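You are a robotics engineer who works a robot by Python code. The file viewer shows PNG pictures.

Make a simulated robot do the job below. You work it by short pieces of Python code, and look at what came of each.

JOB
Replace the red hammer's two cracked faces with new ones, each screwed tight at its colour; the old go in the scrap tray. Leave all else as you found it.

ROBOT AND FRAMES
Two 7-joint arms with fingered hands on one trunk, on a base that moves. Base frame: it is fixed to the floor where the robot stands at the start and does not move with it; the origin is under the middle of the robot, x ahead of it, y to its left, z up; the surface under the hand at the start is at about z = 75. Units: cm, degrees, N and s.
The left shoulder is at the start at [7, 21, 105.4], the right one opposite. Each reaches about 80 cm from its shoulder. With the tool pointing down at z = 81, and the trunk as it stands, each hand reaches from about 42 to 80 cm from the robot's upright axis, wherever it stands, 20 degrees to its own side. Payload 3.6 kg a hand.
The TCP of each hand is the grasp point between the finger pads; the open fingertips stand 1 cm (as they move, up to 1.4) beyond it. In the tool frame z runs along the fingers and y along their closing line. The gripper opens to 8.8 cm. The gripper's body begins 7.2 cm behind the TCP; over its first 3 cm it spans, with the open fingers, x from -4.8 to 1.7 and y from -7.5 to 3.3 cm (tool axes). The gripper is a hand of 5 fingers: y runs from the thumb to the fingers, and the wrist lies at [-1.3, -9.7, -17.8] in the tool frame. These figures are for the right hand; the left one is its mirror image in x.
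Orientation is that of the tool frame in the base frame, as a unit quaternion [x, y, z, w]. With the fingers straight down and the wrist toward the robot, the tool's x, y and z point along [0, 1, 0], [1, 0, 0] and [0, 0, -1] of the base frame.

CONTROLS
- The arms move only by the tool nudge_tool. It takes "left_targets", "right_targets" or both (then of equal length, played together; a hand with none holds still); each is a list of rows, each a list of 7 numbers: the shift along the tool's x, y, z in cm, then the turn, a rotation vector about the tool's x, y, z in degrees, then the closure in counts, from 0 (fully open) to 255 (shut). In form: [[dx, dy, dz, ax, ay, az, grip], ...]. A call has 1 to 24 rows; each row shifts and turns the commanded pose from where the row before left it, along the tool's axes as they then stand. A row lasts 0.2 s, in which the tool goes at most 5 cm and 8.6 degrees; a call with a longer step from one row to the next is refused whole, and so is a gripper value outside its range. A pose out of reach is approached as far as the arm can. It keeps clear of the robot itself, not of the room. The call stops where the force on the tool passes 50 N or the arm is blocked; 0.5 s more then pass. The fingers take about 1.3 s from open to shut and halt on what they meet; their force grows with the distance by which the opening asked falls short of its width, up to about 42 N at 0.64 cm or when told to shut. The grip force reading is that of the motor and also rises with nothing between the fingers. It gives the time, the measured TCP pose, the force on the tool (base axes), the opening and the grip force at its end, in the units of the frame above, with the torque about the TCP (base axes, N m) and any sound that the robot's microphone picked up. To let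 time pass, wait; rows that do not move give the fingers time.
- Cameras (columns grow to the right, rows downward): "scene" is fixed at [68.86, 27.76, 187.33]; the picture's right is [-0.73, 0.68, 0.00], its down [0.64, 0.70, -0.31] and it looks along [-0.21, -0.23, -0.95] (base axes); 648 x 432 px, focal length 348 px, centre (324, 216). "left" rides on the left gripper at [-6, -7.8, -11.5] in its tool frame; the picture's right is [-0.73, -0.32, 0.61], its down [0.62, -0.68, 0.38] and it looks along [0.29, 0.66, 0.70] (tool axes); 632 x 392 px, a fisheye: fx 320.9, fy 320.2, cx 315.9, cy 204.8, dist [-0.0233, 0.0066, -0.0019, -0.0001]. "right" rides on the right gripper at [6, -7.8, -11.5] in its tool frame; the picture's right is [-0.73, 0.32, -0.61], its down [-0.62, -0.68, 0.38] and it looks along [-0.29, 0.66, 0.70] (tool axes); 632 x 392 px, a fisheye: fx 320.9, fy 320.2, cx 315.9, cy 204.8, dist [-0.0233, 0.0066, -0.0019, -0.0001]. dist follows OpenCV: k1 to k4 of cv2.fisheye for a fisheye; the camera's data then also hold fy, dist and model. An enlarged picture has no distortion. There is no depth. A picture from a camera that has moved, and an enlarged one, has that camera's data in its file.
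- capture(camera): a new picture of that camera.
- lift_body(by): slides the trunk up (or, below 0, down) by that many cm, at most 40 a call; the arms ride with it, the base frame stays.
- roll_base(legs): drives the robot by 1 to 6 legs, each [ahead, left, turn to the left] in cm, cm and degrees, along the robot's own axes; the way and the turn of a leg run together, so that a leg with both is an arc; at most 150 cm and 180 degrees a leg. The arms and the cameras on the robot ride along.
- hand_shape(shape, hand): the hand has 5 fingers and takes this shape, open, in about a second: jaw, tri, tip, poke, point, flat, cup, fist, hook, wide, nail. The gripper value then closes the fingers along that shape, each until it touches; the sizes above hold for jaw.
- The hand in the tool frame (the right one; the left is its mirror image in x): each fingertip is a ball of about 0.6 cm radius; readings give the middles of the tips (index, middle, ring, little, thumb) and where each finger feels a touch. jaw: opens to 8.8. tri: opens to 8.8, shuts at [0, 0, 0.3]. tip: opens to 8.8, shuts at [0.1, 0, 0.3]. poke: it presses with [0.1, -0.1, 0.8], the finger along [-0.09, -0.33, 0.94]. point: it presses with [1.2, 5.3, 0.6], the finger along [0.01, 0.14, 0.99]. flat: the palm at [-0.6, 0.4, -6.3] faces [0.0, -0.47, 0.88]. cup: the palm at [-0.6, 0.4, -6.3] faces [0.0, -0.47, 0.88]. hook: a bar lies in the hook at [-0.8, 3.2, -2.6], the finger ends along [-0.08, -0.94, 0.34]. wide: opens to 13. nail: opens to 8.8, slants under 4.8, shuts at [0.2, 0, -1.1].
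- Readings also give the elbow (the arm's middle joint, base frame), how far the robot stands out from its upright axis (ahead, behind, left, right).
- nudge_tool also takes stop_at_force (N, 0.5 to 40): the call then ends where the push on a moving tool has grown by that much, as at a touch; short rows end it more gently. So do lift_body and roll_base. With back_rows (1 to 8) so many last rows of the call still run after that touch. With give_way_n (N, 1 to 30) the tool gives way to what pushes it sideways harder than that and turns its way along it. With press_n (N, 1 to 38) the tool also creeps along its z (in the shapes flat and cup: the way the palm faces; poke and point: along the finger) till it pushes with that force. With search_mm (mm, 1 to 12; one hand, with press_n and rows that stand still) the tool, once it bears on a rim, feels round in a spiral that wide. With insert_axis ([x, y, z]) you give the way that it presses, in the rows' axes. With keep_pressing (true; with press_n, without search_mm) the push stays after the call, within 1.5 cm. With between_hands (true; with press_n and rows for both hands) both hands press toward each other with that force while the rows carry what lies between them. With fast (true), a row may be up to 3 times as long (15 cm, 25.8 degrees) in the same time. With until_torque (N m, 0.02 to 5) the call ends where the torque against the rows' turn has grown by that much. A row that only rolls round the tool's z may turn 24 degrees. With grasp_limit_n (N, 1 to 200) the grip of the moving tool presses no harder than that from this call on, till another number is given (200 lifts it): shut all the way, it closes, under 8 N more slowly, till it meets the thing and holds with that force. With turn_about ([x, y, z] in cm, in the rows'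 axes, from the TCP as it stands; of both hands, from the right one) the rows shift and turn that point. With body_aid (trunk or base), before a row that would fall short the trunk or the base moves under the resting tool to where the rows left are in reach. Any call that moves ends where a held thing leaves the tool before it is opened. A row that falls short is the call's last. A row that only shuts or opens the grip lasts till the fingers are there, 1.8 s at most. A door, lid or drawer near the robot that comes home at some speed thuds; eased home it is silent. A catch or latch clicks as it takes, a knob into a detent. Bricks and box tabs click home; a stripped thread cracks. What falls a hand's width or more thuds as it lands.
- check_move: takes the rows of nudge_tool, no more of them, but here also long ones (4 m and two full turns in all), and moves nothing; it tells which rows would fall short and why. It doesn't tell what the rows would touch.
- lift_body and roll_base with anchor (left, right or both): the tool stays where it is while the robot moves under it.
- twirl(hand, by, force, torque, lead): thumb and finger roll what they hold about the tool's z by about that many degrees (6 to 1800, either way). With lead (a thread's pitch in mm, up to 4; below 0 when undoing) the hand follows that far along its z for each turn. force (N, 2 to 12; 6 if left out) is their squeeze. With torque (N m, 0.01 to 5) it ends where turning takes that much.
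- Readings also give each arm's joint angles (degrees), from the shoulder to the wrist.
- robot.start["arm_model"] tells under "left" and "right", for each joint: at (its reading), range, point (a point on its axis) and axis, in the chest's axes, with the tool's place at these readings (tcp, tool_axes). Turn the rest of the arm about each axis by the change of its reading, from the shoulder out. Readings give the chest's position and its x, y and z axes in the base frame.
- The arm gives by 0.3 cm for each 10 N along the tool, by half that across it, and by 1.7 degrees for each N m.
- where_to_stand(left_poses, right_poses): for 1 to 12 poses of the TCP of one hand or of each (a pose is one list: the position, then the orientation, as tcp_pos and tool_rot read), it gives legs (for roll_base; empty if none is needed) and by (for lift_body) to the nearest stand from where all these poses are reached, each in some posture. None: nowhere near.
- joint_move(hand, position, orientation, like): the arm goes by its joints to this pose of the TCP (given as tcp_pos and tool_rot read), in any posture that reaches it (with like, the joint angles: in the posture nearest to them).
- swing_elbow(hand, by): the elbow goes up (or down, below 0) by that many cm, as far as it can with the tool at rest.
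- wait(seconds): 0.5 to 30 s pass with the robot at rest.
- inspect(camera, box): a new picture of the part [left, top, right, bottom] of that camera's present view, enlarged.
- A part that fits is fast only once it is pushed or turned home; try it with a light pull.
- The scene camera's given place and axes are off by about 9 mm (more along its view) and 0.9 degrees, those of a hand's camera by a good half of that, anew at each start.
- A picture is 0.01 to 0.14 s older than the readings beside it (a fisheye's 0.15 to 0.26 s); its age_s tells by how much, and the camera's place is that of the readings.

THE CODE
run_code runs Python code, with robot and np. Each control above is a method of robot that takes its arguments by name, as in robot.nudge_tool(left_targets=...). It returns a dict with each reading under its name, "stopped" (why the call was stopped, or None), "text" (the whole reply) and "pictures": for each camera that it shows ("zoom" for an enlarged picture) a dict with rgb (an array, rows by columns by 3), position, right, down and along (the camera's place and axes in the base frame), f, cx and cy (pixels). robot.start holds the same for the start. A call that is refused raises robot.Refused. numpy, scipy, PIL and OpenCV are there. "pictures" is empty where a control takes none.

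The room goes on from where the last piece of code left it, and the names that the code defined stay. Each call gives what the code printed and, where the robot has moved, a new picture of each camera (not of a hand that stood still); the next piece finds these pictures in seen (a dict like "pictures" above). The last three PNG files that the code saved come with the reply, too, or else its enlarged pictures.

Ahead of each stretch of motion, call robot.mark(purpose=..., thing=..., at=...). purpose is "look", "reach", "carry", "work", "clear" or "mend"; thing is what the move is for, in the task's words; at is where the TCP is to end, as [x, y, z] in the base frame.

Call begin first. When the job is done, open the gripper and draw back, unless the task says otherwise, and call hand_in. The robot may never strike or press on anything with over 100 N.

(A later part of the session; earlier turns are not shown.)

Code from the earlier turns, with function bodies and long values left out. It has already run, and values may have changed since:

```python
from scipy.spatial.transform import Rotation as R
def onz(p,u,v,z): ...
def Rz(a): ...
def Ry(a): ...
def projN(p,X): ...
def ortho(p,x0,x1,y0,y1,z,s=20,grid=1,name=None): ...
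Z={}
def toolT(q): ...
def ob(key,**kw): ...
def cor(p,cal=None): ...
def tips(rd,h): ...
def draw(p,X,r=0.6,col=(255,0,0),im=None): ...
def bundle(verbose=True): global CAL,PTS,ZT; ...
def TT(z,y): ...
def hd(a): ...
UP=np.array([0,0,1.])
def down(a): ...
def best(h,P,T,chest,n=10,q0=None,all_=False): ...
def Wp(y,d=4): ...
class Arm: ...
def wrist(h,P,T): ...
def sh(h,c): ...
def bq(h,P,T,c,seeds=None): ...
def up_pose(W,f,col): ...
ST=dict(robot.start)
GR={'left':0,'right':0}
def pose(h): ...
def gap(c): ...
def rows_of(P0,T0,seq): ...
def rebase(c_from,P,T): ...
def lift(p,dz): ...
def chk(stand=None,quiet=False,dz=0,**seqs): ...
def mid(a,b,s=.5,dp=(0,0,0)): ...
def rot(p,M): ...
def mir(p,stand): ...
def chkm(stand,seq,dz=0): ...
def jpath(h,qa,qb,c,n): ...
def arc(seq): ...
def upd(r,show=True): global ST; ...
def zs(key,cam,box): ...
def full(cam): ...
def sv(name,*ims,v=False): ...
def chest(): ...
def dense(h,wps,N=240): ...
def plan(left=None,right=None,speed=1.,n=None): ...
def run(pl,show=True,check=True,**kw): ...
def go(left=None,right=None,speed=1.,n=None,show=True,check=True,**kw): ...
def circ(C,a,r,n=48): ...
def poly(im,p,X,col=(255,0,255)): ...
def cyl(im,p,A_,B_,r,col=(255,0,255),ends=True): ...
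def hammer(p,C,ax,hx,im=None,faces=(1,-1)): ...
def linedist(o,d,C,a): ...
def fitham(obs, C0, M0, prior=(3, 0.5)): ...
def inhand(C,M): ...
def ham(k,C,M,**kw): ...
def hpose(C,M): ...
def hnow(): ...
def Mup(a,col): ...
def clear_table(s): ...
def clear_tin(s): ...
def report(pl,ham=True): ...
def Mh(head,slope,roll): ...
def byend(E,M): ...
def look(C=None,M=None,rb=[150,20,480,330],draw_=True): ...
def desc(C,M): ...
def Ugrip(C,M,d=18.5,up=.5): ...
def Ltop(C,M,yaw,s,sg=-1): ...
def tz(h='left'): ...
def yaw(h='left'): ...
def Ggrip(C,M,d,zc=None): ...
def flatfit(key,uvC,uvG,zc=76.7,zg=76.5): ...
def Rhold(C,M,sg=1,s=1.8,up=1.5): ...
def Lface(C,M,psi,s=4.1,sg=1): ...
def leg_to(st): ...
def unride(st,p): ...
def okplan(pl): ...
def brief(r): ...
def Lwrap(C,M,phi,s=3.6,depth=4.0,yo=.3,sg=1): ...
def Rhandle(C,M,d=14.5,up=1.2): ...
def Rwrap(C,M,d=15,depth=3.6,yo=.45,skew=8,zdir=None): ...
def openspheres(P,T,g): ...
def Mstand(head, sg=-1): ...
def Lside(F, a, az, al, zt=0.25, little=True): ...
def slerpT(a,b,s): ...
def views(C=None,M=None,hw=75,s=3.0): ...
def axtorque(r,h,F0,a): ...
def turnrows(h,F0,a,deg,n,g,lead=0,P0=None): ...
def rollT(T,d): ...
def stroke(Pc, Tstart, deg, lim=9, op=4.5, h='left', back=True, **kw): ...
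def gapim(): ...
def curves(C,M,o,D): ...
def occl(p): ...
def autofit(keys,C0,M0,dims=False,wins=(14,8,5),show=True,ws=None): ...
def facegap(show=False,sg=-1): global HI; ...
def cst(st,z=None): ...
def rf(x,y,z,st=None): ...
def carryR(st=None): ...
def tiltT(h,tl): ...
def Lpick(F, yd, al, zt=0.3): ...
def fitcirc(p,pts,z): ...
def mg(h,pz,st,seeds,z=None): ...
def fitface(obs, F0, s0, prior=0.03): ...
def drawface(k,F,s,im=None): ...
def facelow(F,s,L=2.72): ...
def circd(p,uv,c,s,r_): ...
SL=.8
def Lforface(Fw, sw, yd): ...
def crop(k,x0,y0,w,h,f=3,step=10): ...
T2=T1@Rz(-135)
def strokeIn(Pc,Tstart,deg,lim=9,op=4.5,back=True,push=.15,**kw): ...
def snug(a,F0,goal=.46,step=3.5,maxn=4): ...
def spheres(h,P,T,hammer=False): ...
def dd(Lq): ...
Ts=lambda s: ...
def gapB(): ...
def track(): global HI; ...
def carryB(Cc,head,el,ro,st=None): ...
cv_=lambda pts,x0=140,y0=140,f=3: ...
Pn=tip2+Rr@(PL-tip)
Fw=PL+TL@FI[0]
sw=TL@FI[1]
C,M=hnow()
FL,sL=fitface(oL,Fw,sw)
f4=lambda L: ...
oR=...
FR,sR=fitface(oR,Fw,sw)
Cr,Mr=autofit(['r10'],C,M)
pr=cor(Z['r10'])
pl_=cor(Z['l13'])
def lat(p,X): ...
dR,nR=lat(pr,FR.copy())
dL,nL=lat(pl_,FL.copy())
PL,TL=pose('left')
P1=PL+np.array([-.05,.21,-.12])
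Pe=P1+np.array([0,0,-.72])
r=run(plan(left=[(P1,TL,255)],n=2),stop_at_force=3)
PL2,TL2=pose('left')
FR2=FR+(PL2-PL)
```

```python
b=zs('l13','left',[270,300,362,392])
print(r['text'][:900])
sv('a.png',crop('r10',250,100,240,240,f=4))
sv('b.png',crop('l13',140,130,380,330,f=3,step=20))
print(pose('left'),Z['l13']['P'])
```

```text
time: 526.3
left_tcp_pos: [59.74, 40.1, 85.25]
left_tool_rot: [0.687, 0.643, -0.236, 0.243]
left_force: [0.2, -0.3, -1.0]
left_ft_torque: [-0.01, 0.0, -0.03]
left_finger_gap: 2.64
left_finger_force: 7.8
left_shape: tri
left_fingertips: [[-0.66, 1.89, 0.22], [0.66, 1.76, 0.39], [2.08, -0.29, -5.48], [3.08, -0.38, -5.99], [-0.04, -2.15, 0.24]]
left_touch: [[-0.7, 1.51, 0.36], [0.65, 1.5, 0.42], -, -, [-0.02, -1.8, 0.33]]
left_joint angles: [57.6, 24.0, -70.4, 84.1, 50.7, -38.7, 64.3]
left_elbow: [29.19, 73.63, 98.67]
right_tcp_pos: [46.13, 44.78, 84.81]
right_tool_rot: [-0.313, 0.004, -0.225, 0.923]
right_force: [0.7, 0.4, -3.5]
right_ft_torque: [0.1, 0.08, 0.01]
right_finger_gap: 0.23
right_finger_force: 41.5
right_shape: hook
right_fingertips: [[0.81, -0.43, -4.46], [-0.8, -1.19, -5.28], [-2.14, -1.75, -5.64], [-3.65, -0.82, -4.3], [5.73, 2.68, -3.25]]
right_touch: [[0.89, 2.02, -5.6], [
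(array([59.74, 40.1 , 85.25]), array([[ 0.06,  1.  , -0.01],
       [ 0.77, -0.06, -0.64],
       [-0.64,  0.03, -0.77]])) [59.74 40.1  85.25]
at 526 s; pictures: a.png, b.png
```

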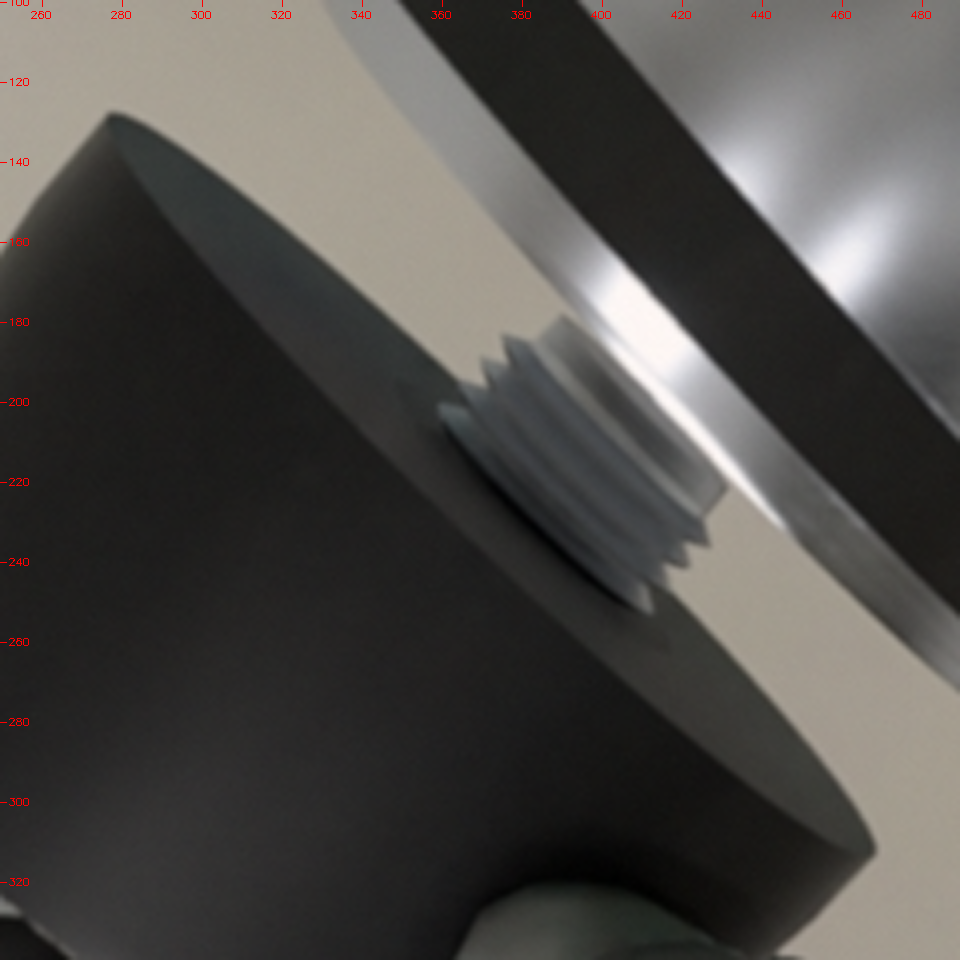

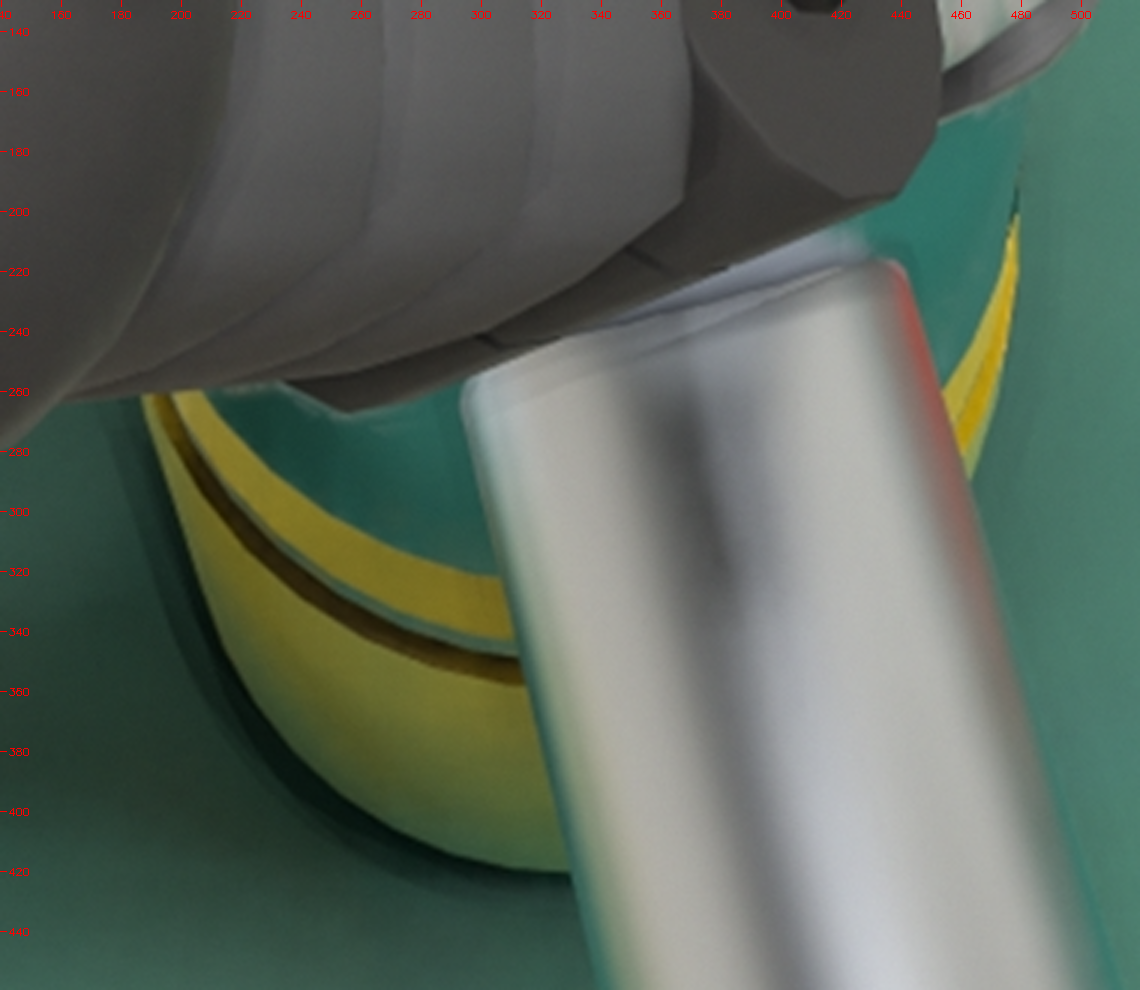

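```python
f4=lambda L:[(250+x/4,100+y/4) for x,y in L]
oR=[('r10',('circ',0,1.75),f4([(113,113),(160,128),(260,197),(360,287),(440,367),(700,618),(790,717),(855,807),(876,848),(855,856),(770,807),(660,715),(500,568),(330,388),(210,250),(140,172)])),
    ('r10',('circ',.8,.4),f4([(565,316),(727,487)])),
    ('r10',('side',),f4([(60,176),(10,238),(825,900),(785,940)]))]
FR,sR=fitface(oR,FR2,sR)
Cr,Mr=autofit(['r10'],C,M,show=False)
e=Cr+Mr[:,1]*2.4-(FR+sR*SL)
print('R face',FR,sR,'tip',FR+sR*SL,'err',e,'lat',e@nR,'depth',e@dR)
PL2,TL2=pose('left')
FLn=PL2+TL2@(TL.T@(FL-PL));sLn=TL2@TL.T@sL
# L: head from yellow band (upper edge radius 1.7) with the axis fixed
f3=lambda L:[(140+x/3,130+y/3) for x,y in L]
band=f3([(212,395),(250,448),(300,497),(370,543),(440,568),(495,577),(950,378),(985,310),(1010,235)])
pl_=cor(Z['l13'])
from scipy.optimize import least_squares
def rs(x):
    X=np.array([onz(pl_,u,v,x[2]) for u,v in band]);return np.linalg.norm(X[:,:2]-x[:2],axis=1)-1.7
so=least_squares(rs,[60,40,78.3]);print(so.x,so.fun.round(3))
eL=np.r_[so.x[:2],0]+np.array([-.04,0,0])-(FLn+sLn*SL);print('L tip',FLn+sLn*SL,'lat',eL[:2]@nL[:2],'depth',eL[:2]@dL[:2])
print(np.linalg.solve(np.array([nR[:2],nL[:2]]),[e@nR,eL[:2]@nL[:2]]))
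```

```text
face rms 0.013 0.03
R face [59.54 39.94 83.59] [ 0.01  0.02 -1.  ] tip [59.55 39.96 82.79] err [ 0.15  0.17 -0.2 ] lat 0.05585647606609096 depth 0.22534462992605037
[59.98 40.09 78.3 ] [-0.01  0.    0.01  0.01  0.   -0.01 -0.01 -0.    0.01]
L tip [59.59 39.94 83.07] lat 0.2750658786979699 depth 0.26821318291188934
[0.21 0.21]
at 526 s; pictures: none, as the robot has not moved
```

```python
PL,TL=pose('left');FLc,sLc=FLn.copy(),sLn.copy()
r=run(plan(left=[(PL+np.array([.16,.10,0]),TL,255)],n=3),stop_at_force=3)
a=zs('r10','right',[50,0,210,150]);b=zs('l13','left',[270,300,362,392])
PL2,TL2=pose('left');print(PL2-PL,np.degrees(R.from_matrix(TL2@TL.T).as_rotvec()))
sv('a.png',crop('r10',250,100,240,240,f=4))
sv('b.png',crop('l13',140,130,380,330,f=3,step=20))
```

```text
t 527.1 stopped: None
   left_touch [[-0.53, 1.47, 0.28], [0.69, 1.52, 0.46], None, None, [0.05, -1.83, 0.38]]
   right_touch [[0.89, 2.02, -5.63], [-0.85, -1.03, -5.44], [-2.21, -1.49, -5.66], [-3.6, -0.81, -4.55], [3.82, 0.82, -5.14]]
   left joints allow a turn about the tool's z of [20.0, -100.0]
   stops so far 1, the hardest at 52 N
  left [59.97 40.47 85.12] F [0.3, 0.4, -0.6] M [0.02, 0.0, -0.01] gap 2.63 gf 8.2 q [58, 24, -70, 84, 51, -38, 64]
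  right [46.13 44.79 84.81] F [-0.6, -0.3, -3.8] M [0.1, 0.08, -0.05] gap 0.23 gf 41.7 q [2, 11, -25, 84, 135, -46, 52]
[ 0.23  0.37 -0.13] [0. 0. 0.]
at 527 s; pictures: scene, a.png, b.png
```

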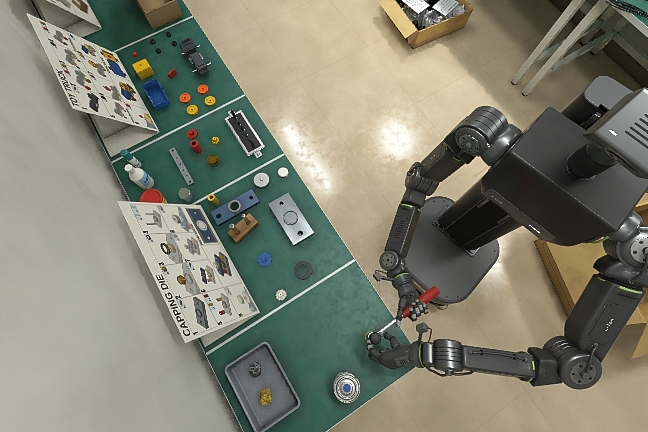

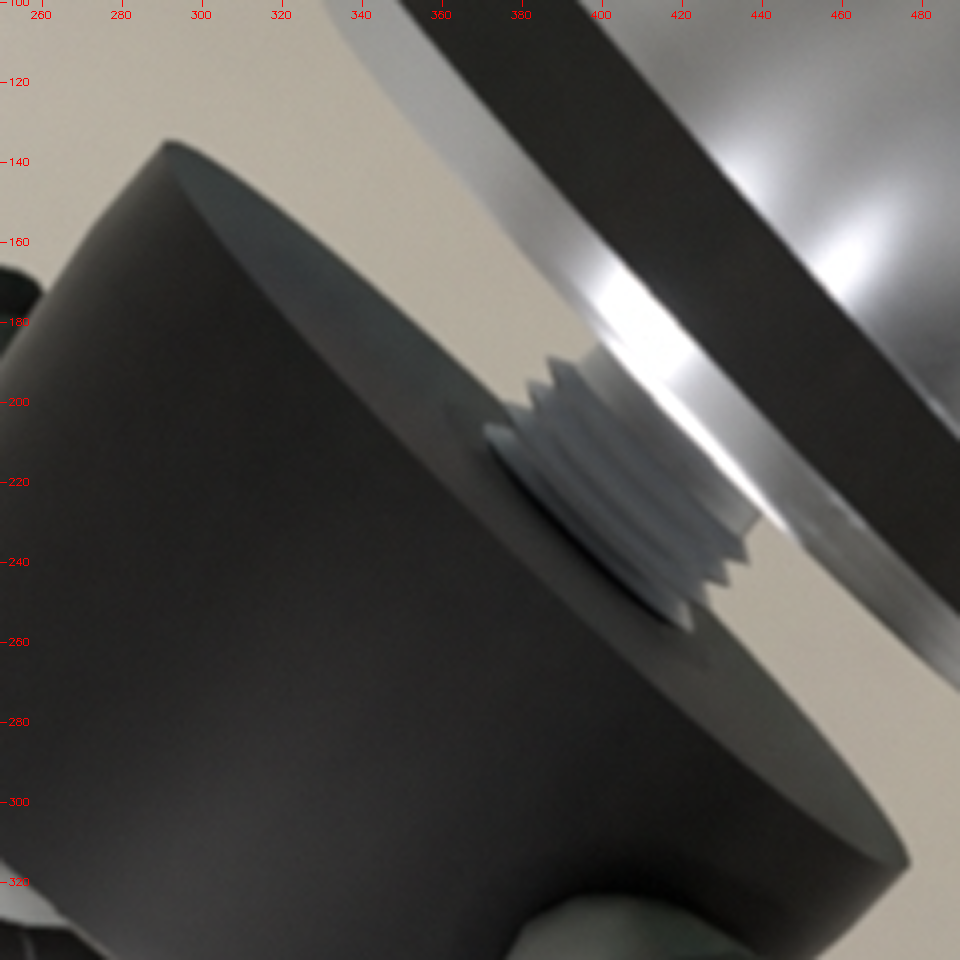

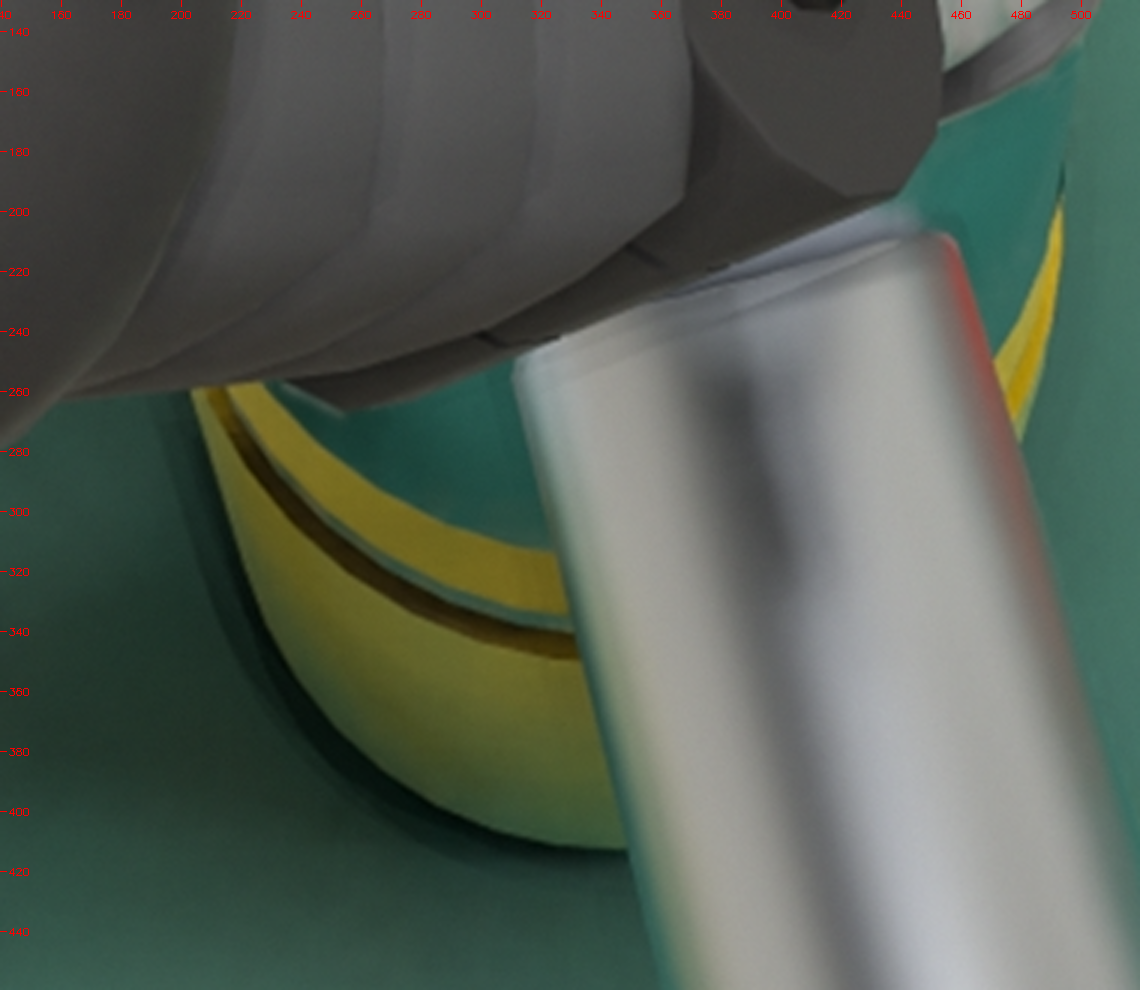

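```python
oR=[('r10',('circ',0,1.75),f4([(168,140),(215,157),(310,228),(410,315),(490,390),(740,643),(830,738),(892,822),(910,860),(888,864),(800,813),(690,718),(540,578),(380,408),(260,268),(193,192)])),
    ('r10',('side',),f4([(115,203),(60,272),(870,903),(830,943)]))]
FR,sR=fitface(oR,FR+np.array([.1,.2,-.1]),sR)
e=Cr+Mr[:,1]*2.4-(FR+sR*SL)
print('R face',FR,sR,'tip',FR+sR*SL,'err',e,'lat',e@nR,'depth',e@dR)
FLn=PL2+TL2@(TL.T@(FLc-PL));sLn=TL2@TL.T@sLc
band=f3([(264,385),(305,437),(360,487),(425,523),(490,544),(550,552),(1000,348),(1032,282),(1056,215)])
pl_=cor(Z['l13'])
so=least_squares(rs,[60,40,78.3]);print(so.x,so.fun.round(3))
eL=np.r_[so.x[:2],0]+np.array([-.04,0,0])-(FLn+sLn*SL);print('L tip',FLn+sLn*SL,'lat',eL[:2]@nL[:2],'depth',eL[:2]@dL[:2])
print(np.linalg.solve(np.array([nR[:2],nL[:2]]),[e@nR,eL[:2]@nL[:2]]))
```

```text
face rms 0.013 0.03
R face [59.55 40.13 83.52] [ 0.02  0.02 -1.  ] tip [59.57 40.14 82.72] err [ 0.14 -0.01 -0.14] lat -0.08803111084918601 depth 0.10459872145697552
[59.96 40.26 78.67] [-0.02  0.    0.02  0.01  0.   -0.02 -0.   -0.01  0.01]
L tip [59.82 40.31 82.94] lat -0.009081925496712497 depth 0.11188276067459794
[ 0.09 -0.05]
at 527 s; pictures: none, as the robot has not moved
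```

```python
PL,TL=pose('left')
pl={'left':[(PL+np.array([.06,-.03,0])*min(1,k/2)+np.array([0,0,-.11*k]),TL,255) for k in range(1,7)]}
r=run(pl,stop_at_force=3)
a=zs('r10','right',[50,0,210,150])
sv('a.png',crop('r10',250,100,240,240,f=4))
```

```text
t 528.7 stopped: stopped in row 5 (left hand): the force on the tool changed by as much as was asked; the commanded pose now lies on the row's line, as far along as the tool got
   left_touch [[-0.71, 1.61, 0.29], [0.7, 1.42, 0.44], None, None, [-0.14, -1.8, 0.4]]
   right_touch [[0.87, 2.0, -5.61], [-0.93, -1.1, -5.36], [-2.2, -1.48, -5.71], [-3.53, -0.78, -4.63], [3.77, 0.79, -5.16]]
   left joints allow a turn about the tool's z of [20.0, -100.0]
   stops so far 1, the hardest at 52 N
   stopped in row 5 (left hand) the force on the tool changed by as much as was asked; the commanded pose now lies on the row's line, as far along as the tool got
  left [60.02 40.48 84.89] F [-0.2, -0.9, 0.7] M [0.01, -0.04, -0.01] gap 2.61 gf 7.6 q [57, 24, -70, 83, 51, -38, 64]
  right [46.18 44.79 84.85] F [0.3, -1.0, -3.5] M [0.05, 0.07, 0.0] gap 0.23 gf 42.3 q [2, 11, -25, 84, 135, -46, 52]
STOPPED stopped in row 5 (left hand): the force on the tool changed by as much as was asked; the commanded pose now lies on the row's line, as far along as the tool got
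at 529 s; pictures: scene, left, a.png
```

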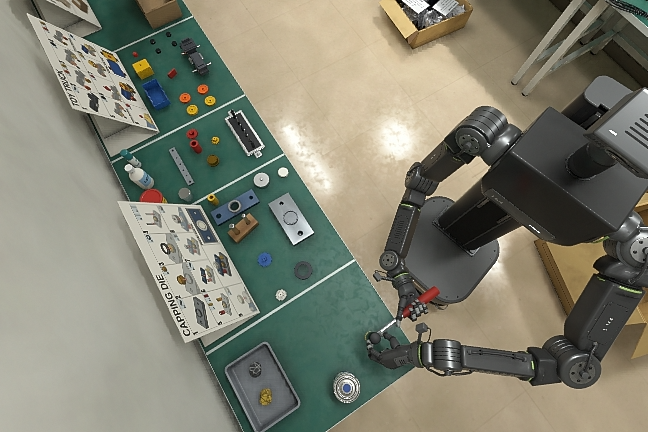

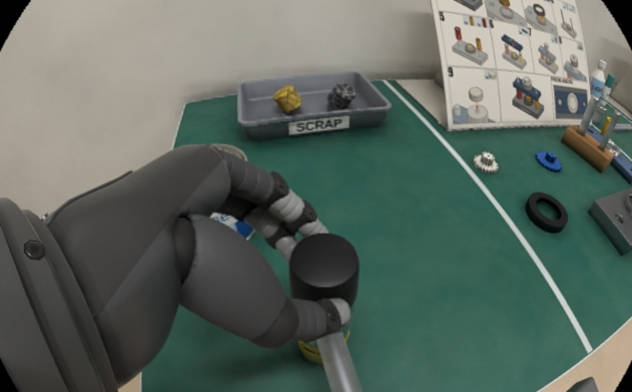

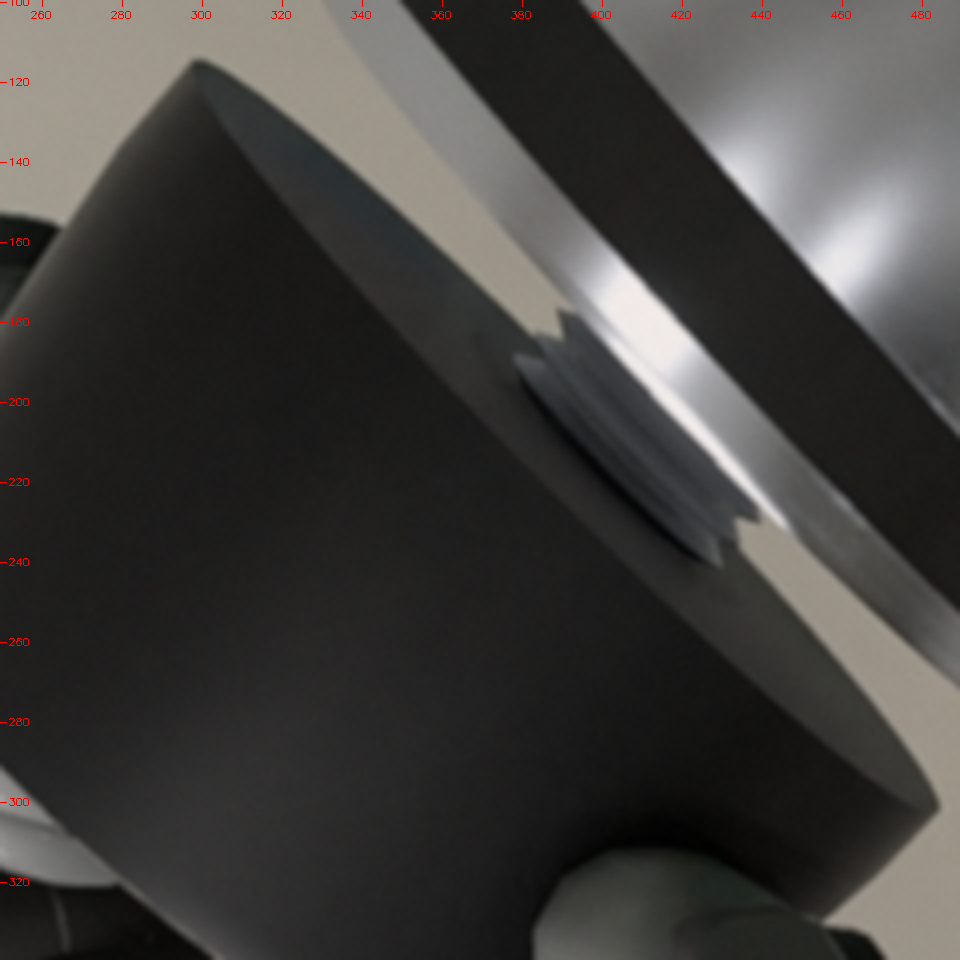

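```python
oR=[('r10',('circ',0,1.75),f4([(198,59),(245,80),(340,157),(440,245),(520,318),(770,582),(860,682),(922,768),(940,803),(918,806),(830,753),(720,657),(570,513),(410,343),(290,198),(222,112)])),
    ('r10',('side',),f4([(145,122),(90,193),(900,845),(855,888)]))]
FR,sR=fitface(oR,FR+np.array([0,0,-.3]),sR)
Cr,Mr=autofit(['r10'],Cr,Mr,show=False)
e=Cr+Mr[:,1]*2.4-(FR+sR*SL)
print('R face',FR,sR,'tip',FR+sR*SL,'err',e,'lat',e@nR,'depth',e@dR,'head',Cr,Mr[:,1])
b=zs('l12','left',[255,220,395,360]);b=zs('l13','left',[270,300,362,392])
sv('a.png',Z['l12']['rgb'],Z['l13']['rgb'])
```

```text
face rms 0.012 0.02
R face [59.66 40.09 83.18] [-0.  0. -1.] tip [59.66 40.1  82.38] err [0.09 0.04 0.18] lat -0.014443154593075982 depth 0.09719336082423626 head [59.75 40.13 80.16] [-0.  0.  1.]
at 529 s; pictures: a.png
```

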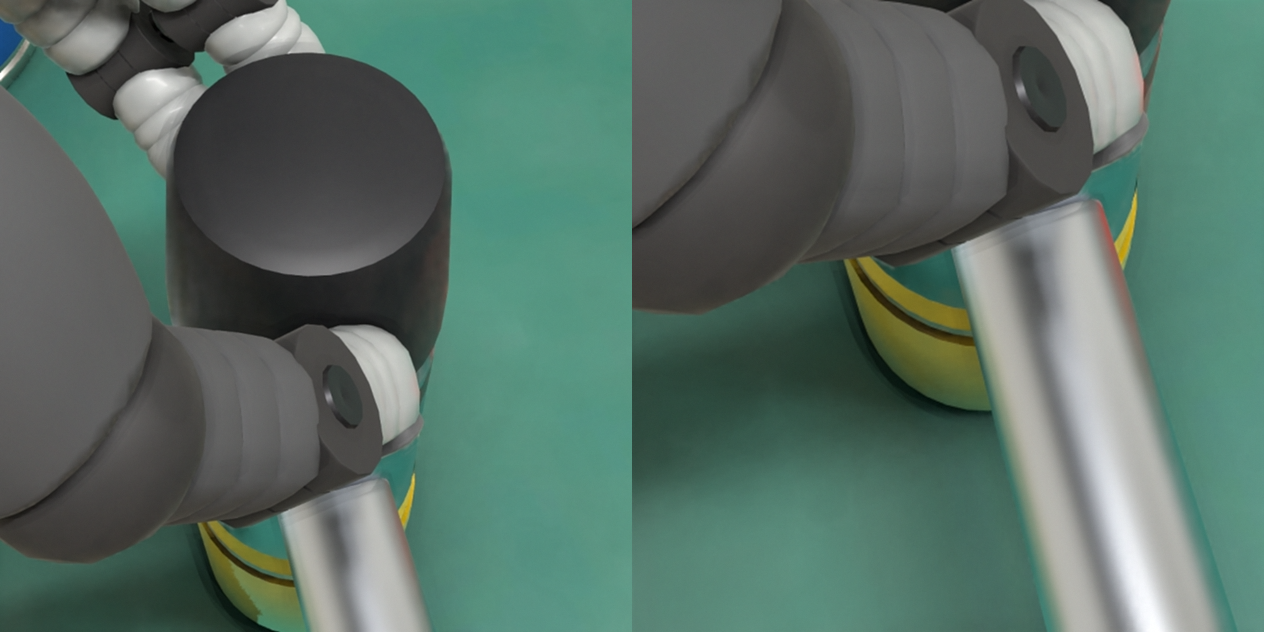

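```python
oL=[('l12',('circ',-2.8,1.47),[(175,160),(215,83),(305,53),(395,80),(444,160),(410,238),(312,276),(222,243)]),('l12',('side',),[(166,215),(169,285),(451,210),(447,290)])]
PL,TL=pose('left')
FL,sL=fitface(oL,PL+TL@(Z['l11']['T'].T@(np.array([59.76,39.97,83.96])-Z['l11']['P'])),np.array([0,0,-1.]),prior=.3)
print(FL,sL,'mid',FL-sL*1.4)
tp=tips(ST,'left');print(tp, 'touch',[PL+TL@np.array(t) for t in ST['left_touch'] if t is not None])
tc=np.array([PL+TL@np.array(t) for t in ST['left_touch'] if t is not None])
# circle through the touches
def rs2(x):return np.linalg.norm(tc[:,:2]-x,axis=1)-1.68
print(least_squares(rs2,[60,40]).x)
print(Lpick(np.array([60,40,84.65]),20,12))
```

```text
face rms 0.022 0.06
[59.78 40.13 83.49] [ 0.    0.01 -1.  ] mid [59.77 40.12 84.89]
[[61.78 39.72 85.18]
 [61.72 40.8  84.15]
 [59.91 45.59 87.78]
 [59.88 46.69 87.53]
 [57.81 40.29 84.68]] touch [array([61.58, 39.66, 85.17]), array([61.48, 40.66, 84.15]), array([58.21, 40.21, 84.61])]
[59.91 40.03]
(array([59.98, 40.06, 84.94]), array([[-0.33,  0.94,  0.07],
       [ 0.92,  0.34, -0.2 ],
       [-0.21,  0.  , -0.98]]))
at 529 s; pictures: none, as the robot has not moved
```

```python
Lc=np.array([59.9,40.08,84.85])
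w1=Lpick(Lc-UP*.1,20,12)
pl=plan(left=[(*w1,gap(4.7)),(Lc,T2,gap(4.6))],speed=.9)
print(len(pl['left']),okplan(pl));report(pl)
for P,T,g in pl['left']:print(P,T[:,1],T[:,2],g)
report({'left':[(Lc,T2@Rz(a),255) for a in range(0,136,15)]})
```

```text
11 every row is in reach
rows 11
table [8.9 9.  9.  9.  9.  9.  9.  9.  8.9 8.9 8.8]
tin   [7.3 7.6 7.9 8.  8.  8.  8.1 8.2 8.3 8.5 8.6]
hands [0.4 0.4 0.5 0.5 0.6 0.6 0.6 0.6 0.6 0.6 0.6]
[60.   40.44 84.92] [ 1.   -0.02  0.03] [ 0.01 -0.6  -0.8 ] 243.16643745074285
[59.96 40.36 84.97] [1.   0.04 0.02] [ 0.03 -0.51 -0.86] 218.9298064996234
[59.93 40.28 85.  ] [0.99 0.11 0.01] [ 0.06 -0.42 -0.91] 193.74734863586457
[59.9  40.21 85.03] [0.98 0.19 0.01] [ 0.07 -0.33 -0.94] 167.25907183906133
[59.88 40.16 85.04] [0.96 0.28 0.  ] [ 0.07 -0.24 -0.97] 138.88293151366875
[59.88 40.13 85.04] [ 0.93  0.38 -0.  ] [ 0.07 -0.17 -0.98] 119.25366985469653
[59.88 40.11 85.02] [ 0.88  0.47 -0.  ] [ 0.06 -0.11 -0.99] 119.93264970740991
[59.88 40.1  84.99] [ 0.82  0.57 -0.  ] [ 0.04 -0.06 -1.  ] 120.56036829530096
[59.89 40.09 84.94] [0.75 0.66 0.  ] [ 0.03 -0.03 -1.  ] 121.15295071069204
[59.89 40.08 84.88] [0.66 0.75 0.  ] [ 0.01 -0.01 -1.  ] 121.7217796148405
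[59.9  40.08 84.85] [0.62 0.79 0.  ] [ 0.  0. -1.] 122.0
rows 10
table [8.8 8.8 8.8 8.8 8.8 8.8 8.8 8.8 8.8 8.8]
tin   [8.6 8.2 8.  8.  8.3 8.8 9.4 9.4 9.6 9.9]
hands [0.6 0.6 0.5 0.5 0.5 0.5 0.5 0.5 0.5 0.5]
at 529 s; pictures: scene
```

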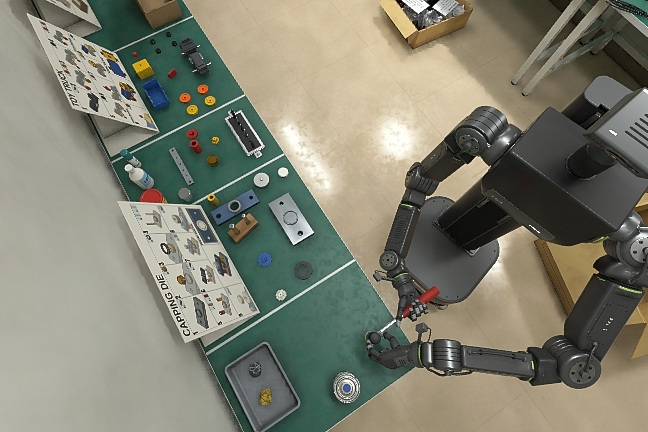

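```python
robot.mark(purpose='reach',thing='new black face',at=[float(x) for x in Lc])
r=upd(robot.nudge_tool(left_targets=[[0,0,0,0,0,0,gap(4.7)]]));GR['left']=gap(4.7)
r=run(plan(left=[(*w1,gap(4.7)),(Lc,T2,gap(4.6))],speed=.9),stop_at_force=None) if False else run(plan(left=[(*w1,gap(4.7)),(Lc,T2,gap(4.6))],speed=.9))
a=zs('r10','right',[50,0,210,150]);b=zs('l12','left',[220,180,420,380])
sv('a.png',Z['r10']['rgb'],Z['l12']['rgb'])
```

```text
t 530.4 stopped: None
   left_mean force [-0.42, -0.02, 0.26]
   right_mean force [0.58, -0.18, -3.74]
   right_touch [[0.91, 2.0, -5.6], [-0.88, -1.07, -5.3], [-2.22, -1.41, -5.71], [-3.6, -0.83, -4.62], [3.83, 0.83, -5.13]]
   left joints allow a turn about the tool's z of [20.0, -100.0]
   stops so far 1, the hardest at 52 N
  left [60.06 40.39 84.89] F [0.6, 0.5, -0.4] M [0.0, -0.01, -0.01] gap 4.66 gf 0.1 q [58, 24, -70, 83, 51, -38, 64]
  right [46.12 44.78 84.79] F [0.3, -0.7, -3.1] M [0.14, 0.09, 0.02] gap 0.23 gf 41.6 q [2, 11, -25, 84, 134, -47, 52]
t 533.7 stopped: None
   right_touch [[0.86, 1.98, -5.66], [-0.87, -1.08, -5.37], [-2.14, -1.48, -5.76], [-3.6, -0.78, -4.53], [3.82, 0.79, -5.13]]
   left joints allow a turn about the tool's z of [90.0, -10.0]
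   stops so far 1, the hardest at 52 N
  left [59.89 40.13 84.85] F [0.0, -0.1, -0.4] M [-0.03, 0.01, 0.04] gap 4.65 gf 0.0 q [93, -14, -123, 52, 79, -81, 118]
  right [46.16 44.73 84.82] F [0.2, -0.6, -3.3] M [0.11, 0.09, -0.02] gap 0.23 gf 42.2 q [2, 11, -25, 85, 134, -46, 52]
at 534 s; pictures: scene, left, a.png
```

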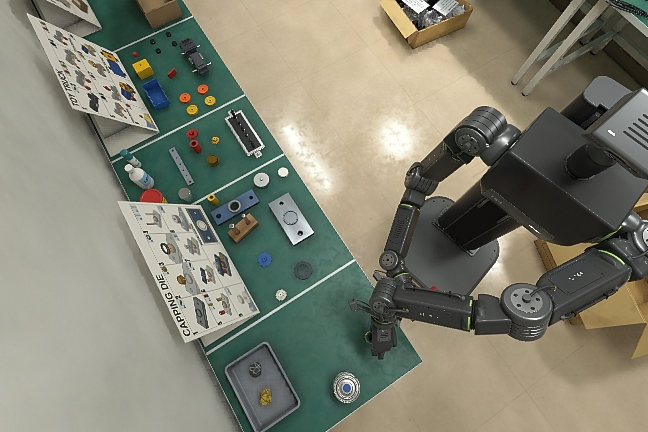

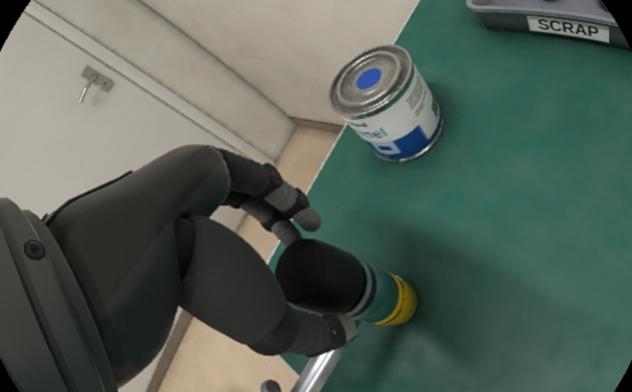

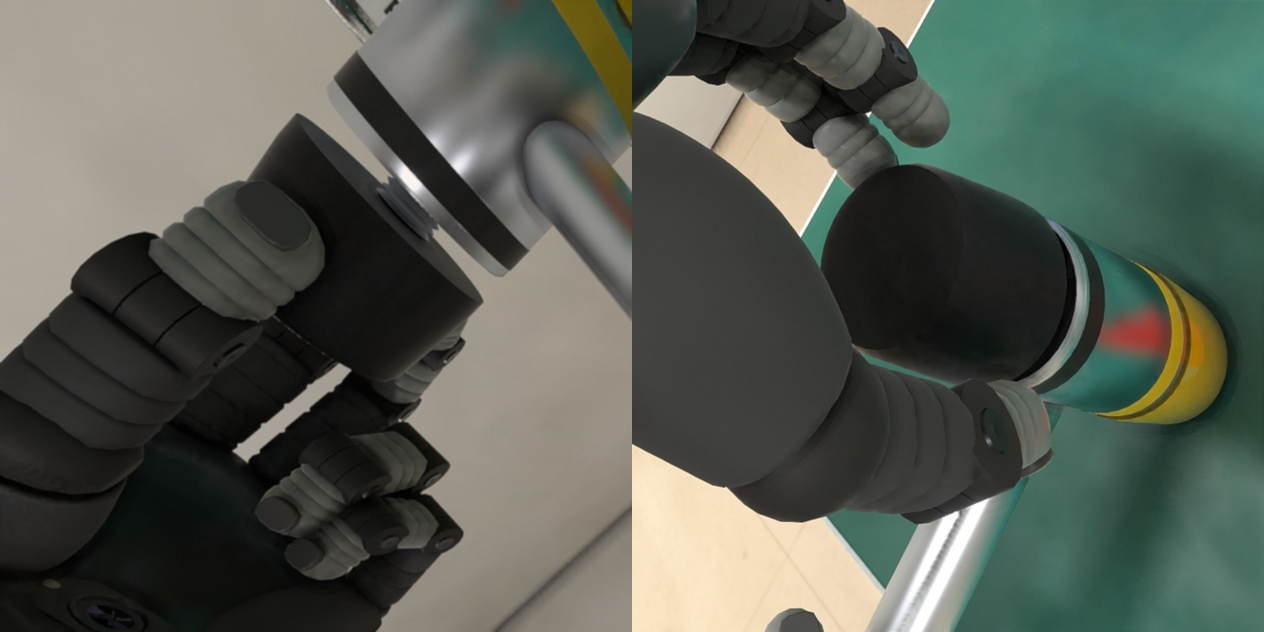

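```python
b=zs('l13','left',[270,220,430,380])
CL,ML=autofit(['l13'],np.array([59.9,40.08,80.1]),Mr,wins=(16,10,6,4))
print('axis at face mid',CL+ML[:,1]*4.5)
```

```text
n {'l13': 88} med 0.007 C [59.79 40.09 80.17] ax [-0.01 -0.01  1.  ] hx [ 0.99 -0.14  0.01] 
axis at face mid [59.76 40.05 84.67]
at 534 s; pictures: fit.png
```

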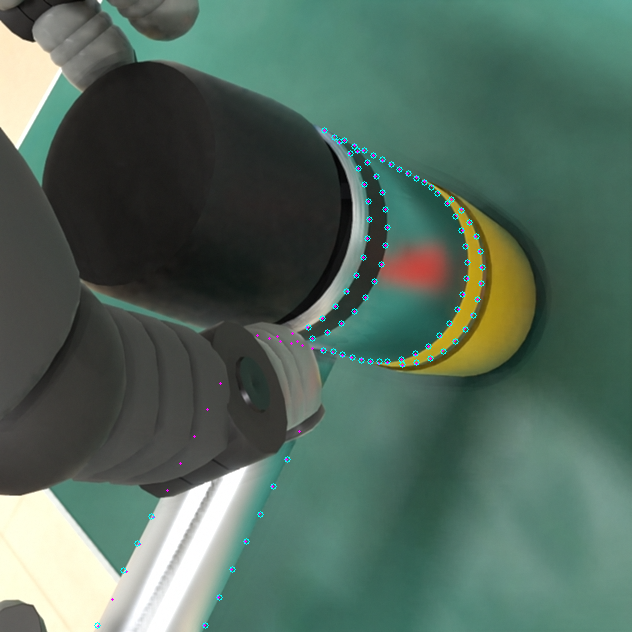

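```python
Lc=np.array([59.82,40.07,84.8])
robot.mark(purpose='work',thing='new black face',at=[float(x) for x in Lc])
r=strokeIn(Lc,T2,135,back=False,push=.18)
a=zs('r10','right',[50,0,210,150])
sv('a.png',crop('r10',250,70,270,270,f=3))
```

```text
t 537.0 None P [59.81, 40.09, 84.86] F [-0.8, -2.5, 1.2] tq -0.05 gap 2.75 9.2 tips [[-0.64, 1.79, 0.34], [0.63, 1.87, 0.29], [0.0, -2.02, 0.22]] R [2.0, 1.7, -4.9] [46.17, 44.81, 84.85] []
at 537 s; pictures: scene, left, a.png
```

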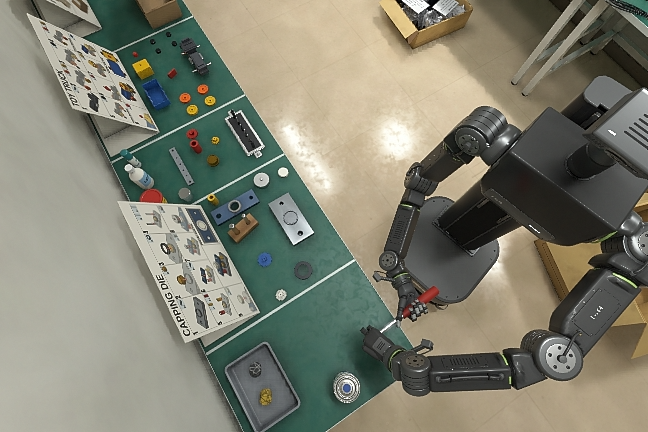

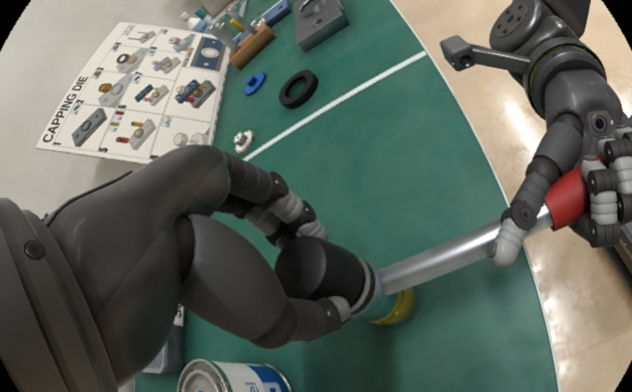

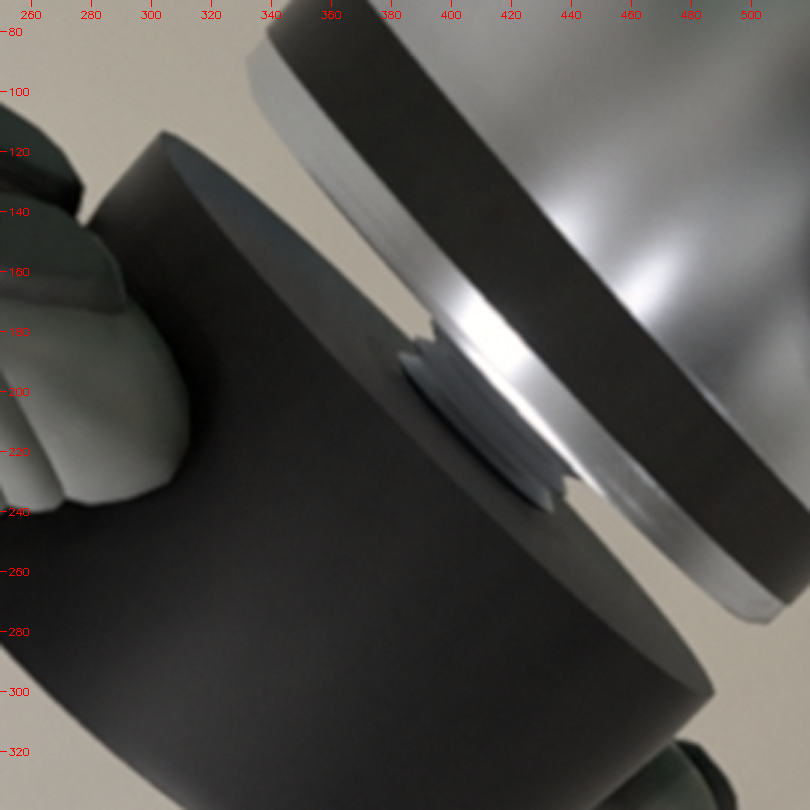

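```python
ims=[]
def gp():
    zs('r10','right',[50,0,210,150]);return crop('r10',270,60,250,260,f=2,step=20)
for k in range(1,4):
    Lc=Lc-UP*.055
    r=strokeIn(Lc,T2,135,back=True,push=.18 if k<2 else .08)
    ims.append(gp())
    if r['stopped']:break
sv('a.png',*ims)
```

```text
t 543.2 None P [59.84, 40.16, 84.43] F [-0.9, -2.0, 1.9] tq -0.03 gap 2.56 8.8 tips [[-0.86, 1.68, 0.39], [0.79, 1.6, 0.35], [-0.16, -2.38, 0.15]] R [1.5, 2.8, -5.3] [46.04, 44.77, 84.8] []
t 548.9 None P [59.83, 39.99, 84.51] F [-0.9, -1.0, 0.0] tq -0.05 gap 2.71 8.8 tips [[-0.71, 1.73, 0.35], [0.81, 1.78, 0.3], [-0.1, -2.24, 0.26]] R [-0.8, 0.9, -4.4] [46.04, 44.74, 84.8] []
t 554.6 None P [59.87, 40.14, 84.62] F [0.0, -2.8, 1.7] tq -0.04 gap 2.56 9.6 tips [[-0.82, 1.74, 0.44], [0.66, 1.7, 0.27], [0.06, -2.25, 0.18]] R [0.5, 2.6, -4.3] [46.04, 44.76, 84.82] []
at 555 s; pictures: scene, a.png
```

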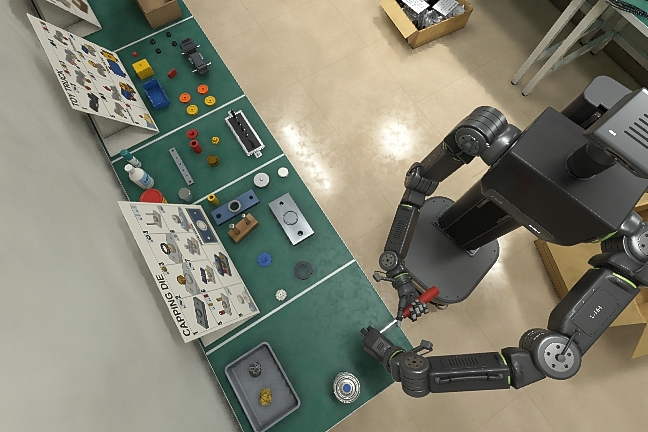

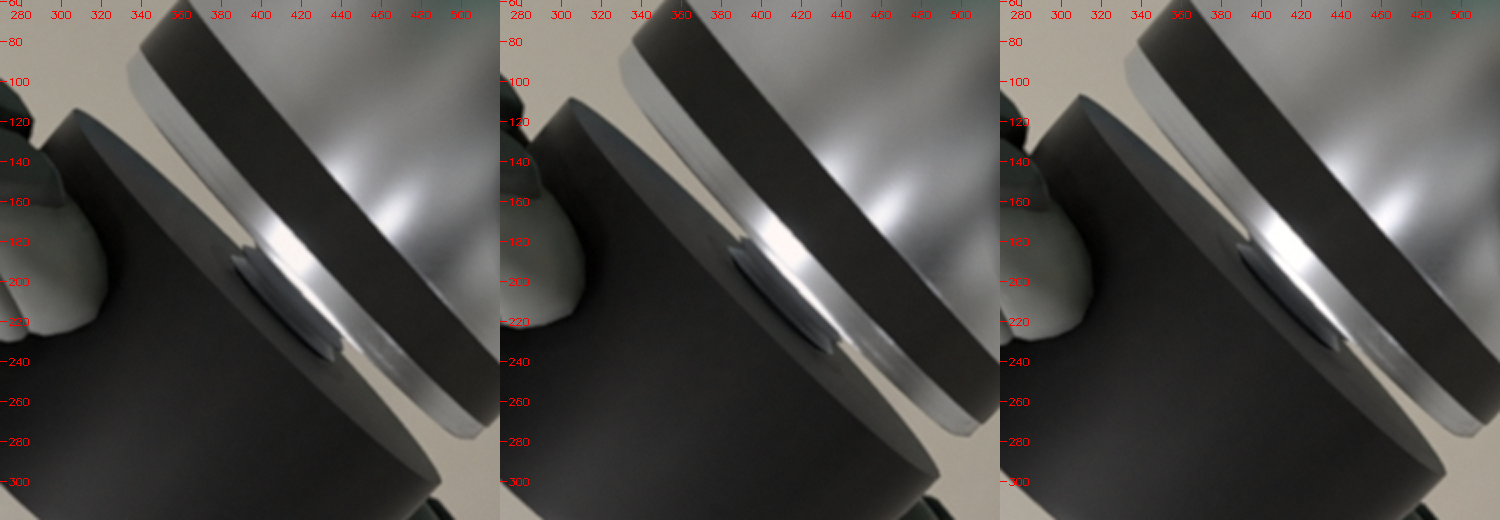

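```python
Lc=Lc+np.array([-.03,-.1,0]);ims=[]
for k in range(5):
    Lc=Lc-UP*.05
    r=strokeIn(Lc,T2,135,back=True,push=.08)
    if k in(0,2,4):ims.append(gp())
    if r['stopped']:break
sv('a.png',*ims)
```

```text
t 560.8 None P [59.79, 39.94, 84.41] F [0.6, -0.8, 0.5] tq -0.03 gap 2.56 9.2 tips [[-0.68, 1.86, 0.46], [0.74, 1.81, 0.31], [-0.15, -2.09, 0.16]] R [0.2, 1.2, -3.8] [46.04, 44.72, 84.8] []
t 566.5 None P [59.83, 39.98, 84.44] F [0.3, -2.3, 0.0] tq -0.05 gap 2.62 9.2 tips [[-0.89, 1.82, 0.42], [0.74, 1.81, 0.31], [0.07, -2.05, 0.27]] R [-0.6, 1.1, -4.3] [46.04, 44.73, 84.8] []
t 572.3 None P [59.81, 39.9, 84.41] F [3.3, -2.1, 0.7] tq -0.06 gap 2.64 8.9 tips [[-0.8, 1.93, 0.37], [0.73, 1.81, 0.36], [0.07, -2.05, 0.27]] R [-3.0, 1.6, -4.2] [46.02, 44.73, 84.8] []
t 578.0 None P [59.69, 39.92, 84.53] F [2.3, -2.6, 0.3] tq -0.03 gap 2.5 9.1 tips [[-0.73, 1.93, 0.42], [0.71, 1.78, 0.38], [0.05, -1.99, 0.15]] R [-2.8, 2.6, -3.8] [45.94, 44.85, 85.03] []
t 584.4 None P [59.96, 39.95, 84.18] F [-0.1, -2.3, -0.4] tq -0.03 gap 2.62 9.2 tips [[-0.82, 1.67, 0.26], [0.8, 1.64, 0.23], [0.16, -2.24, 0.2]] R [0.2, 2.8, -3.7] [46.12, 44.9, 84.98] []
at 584 s; pictures: scene, left, a.png
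```

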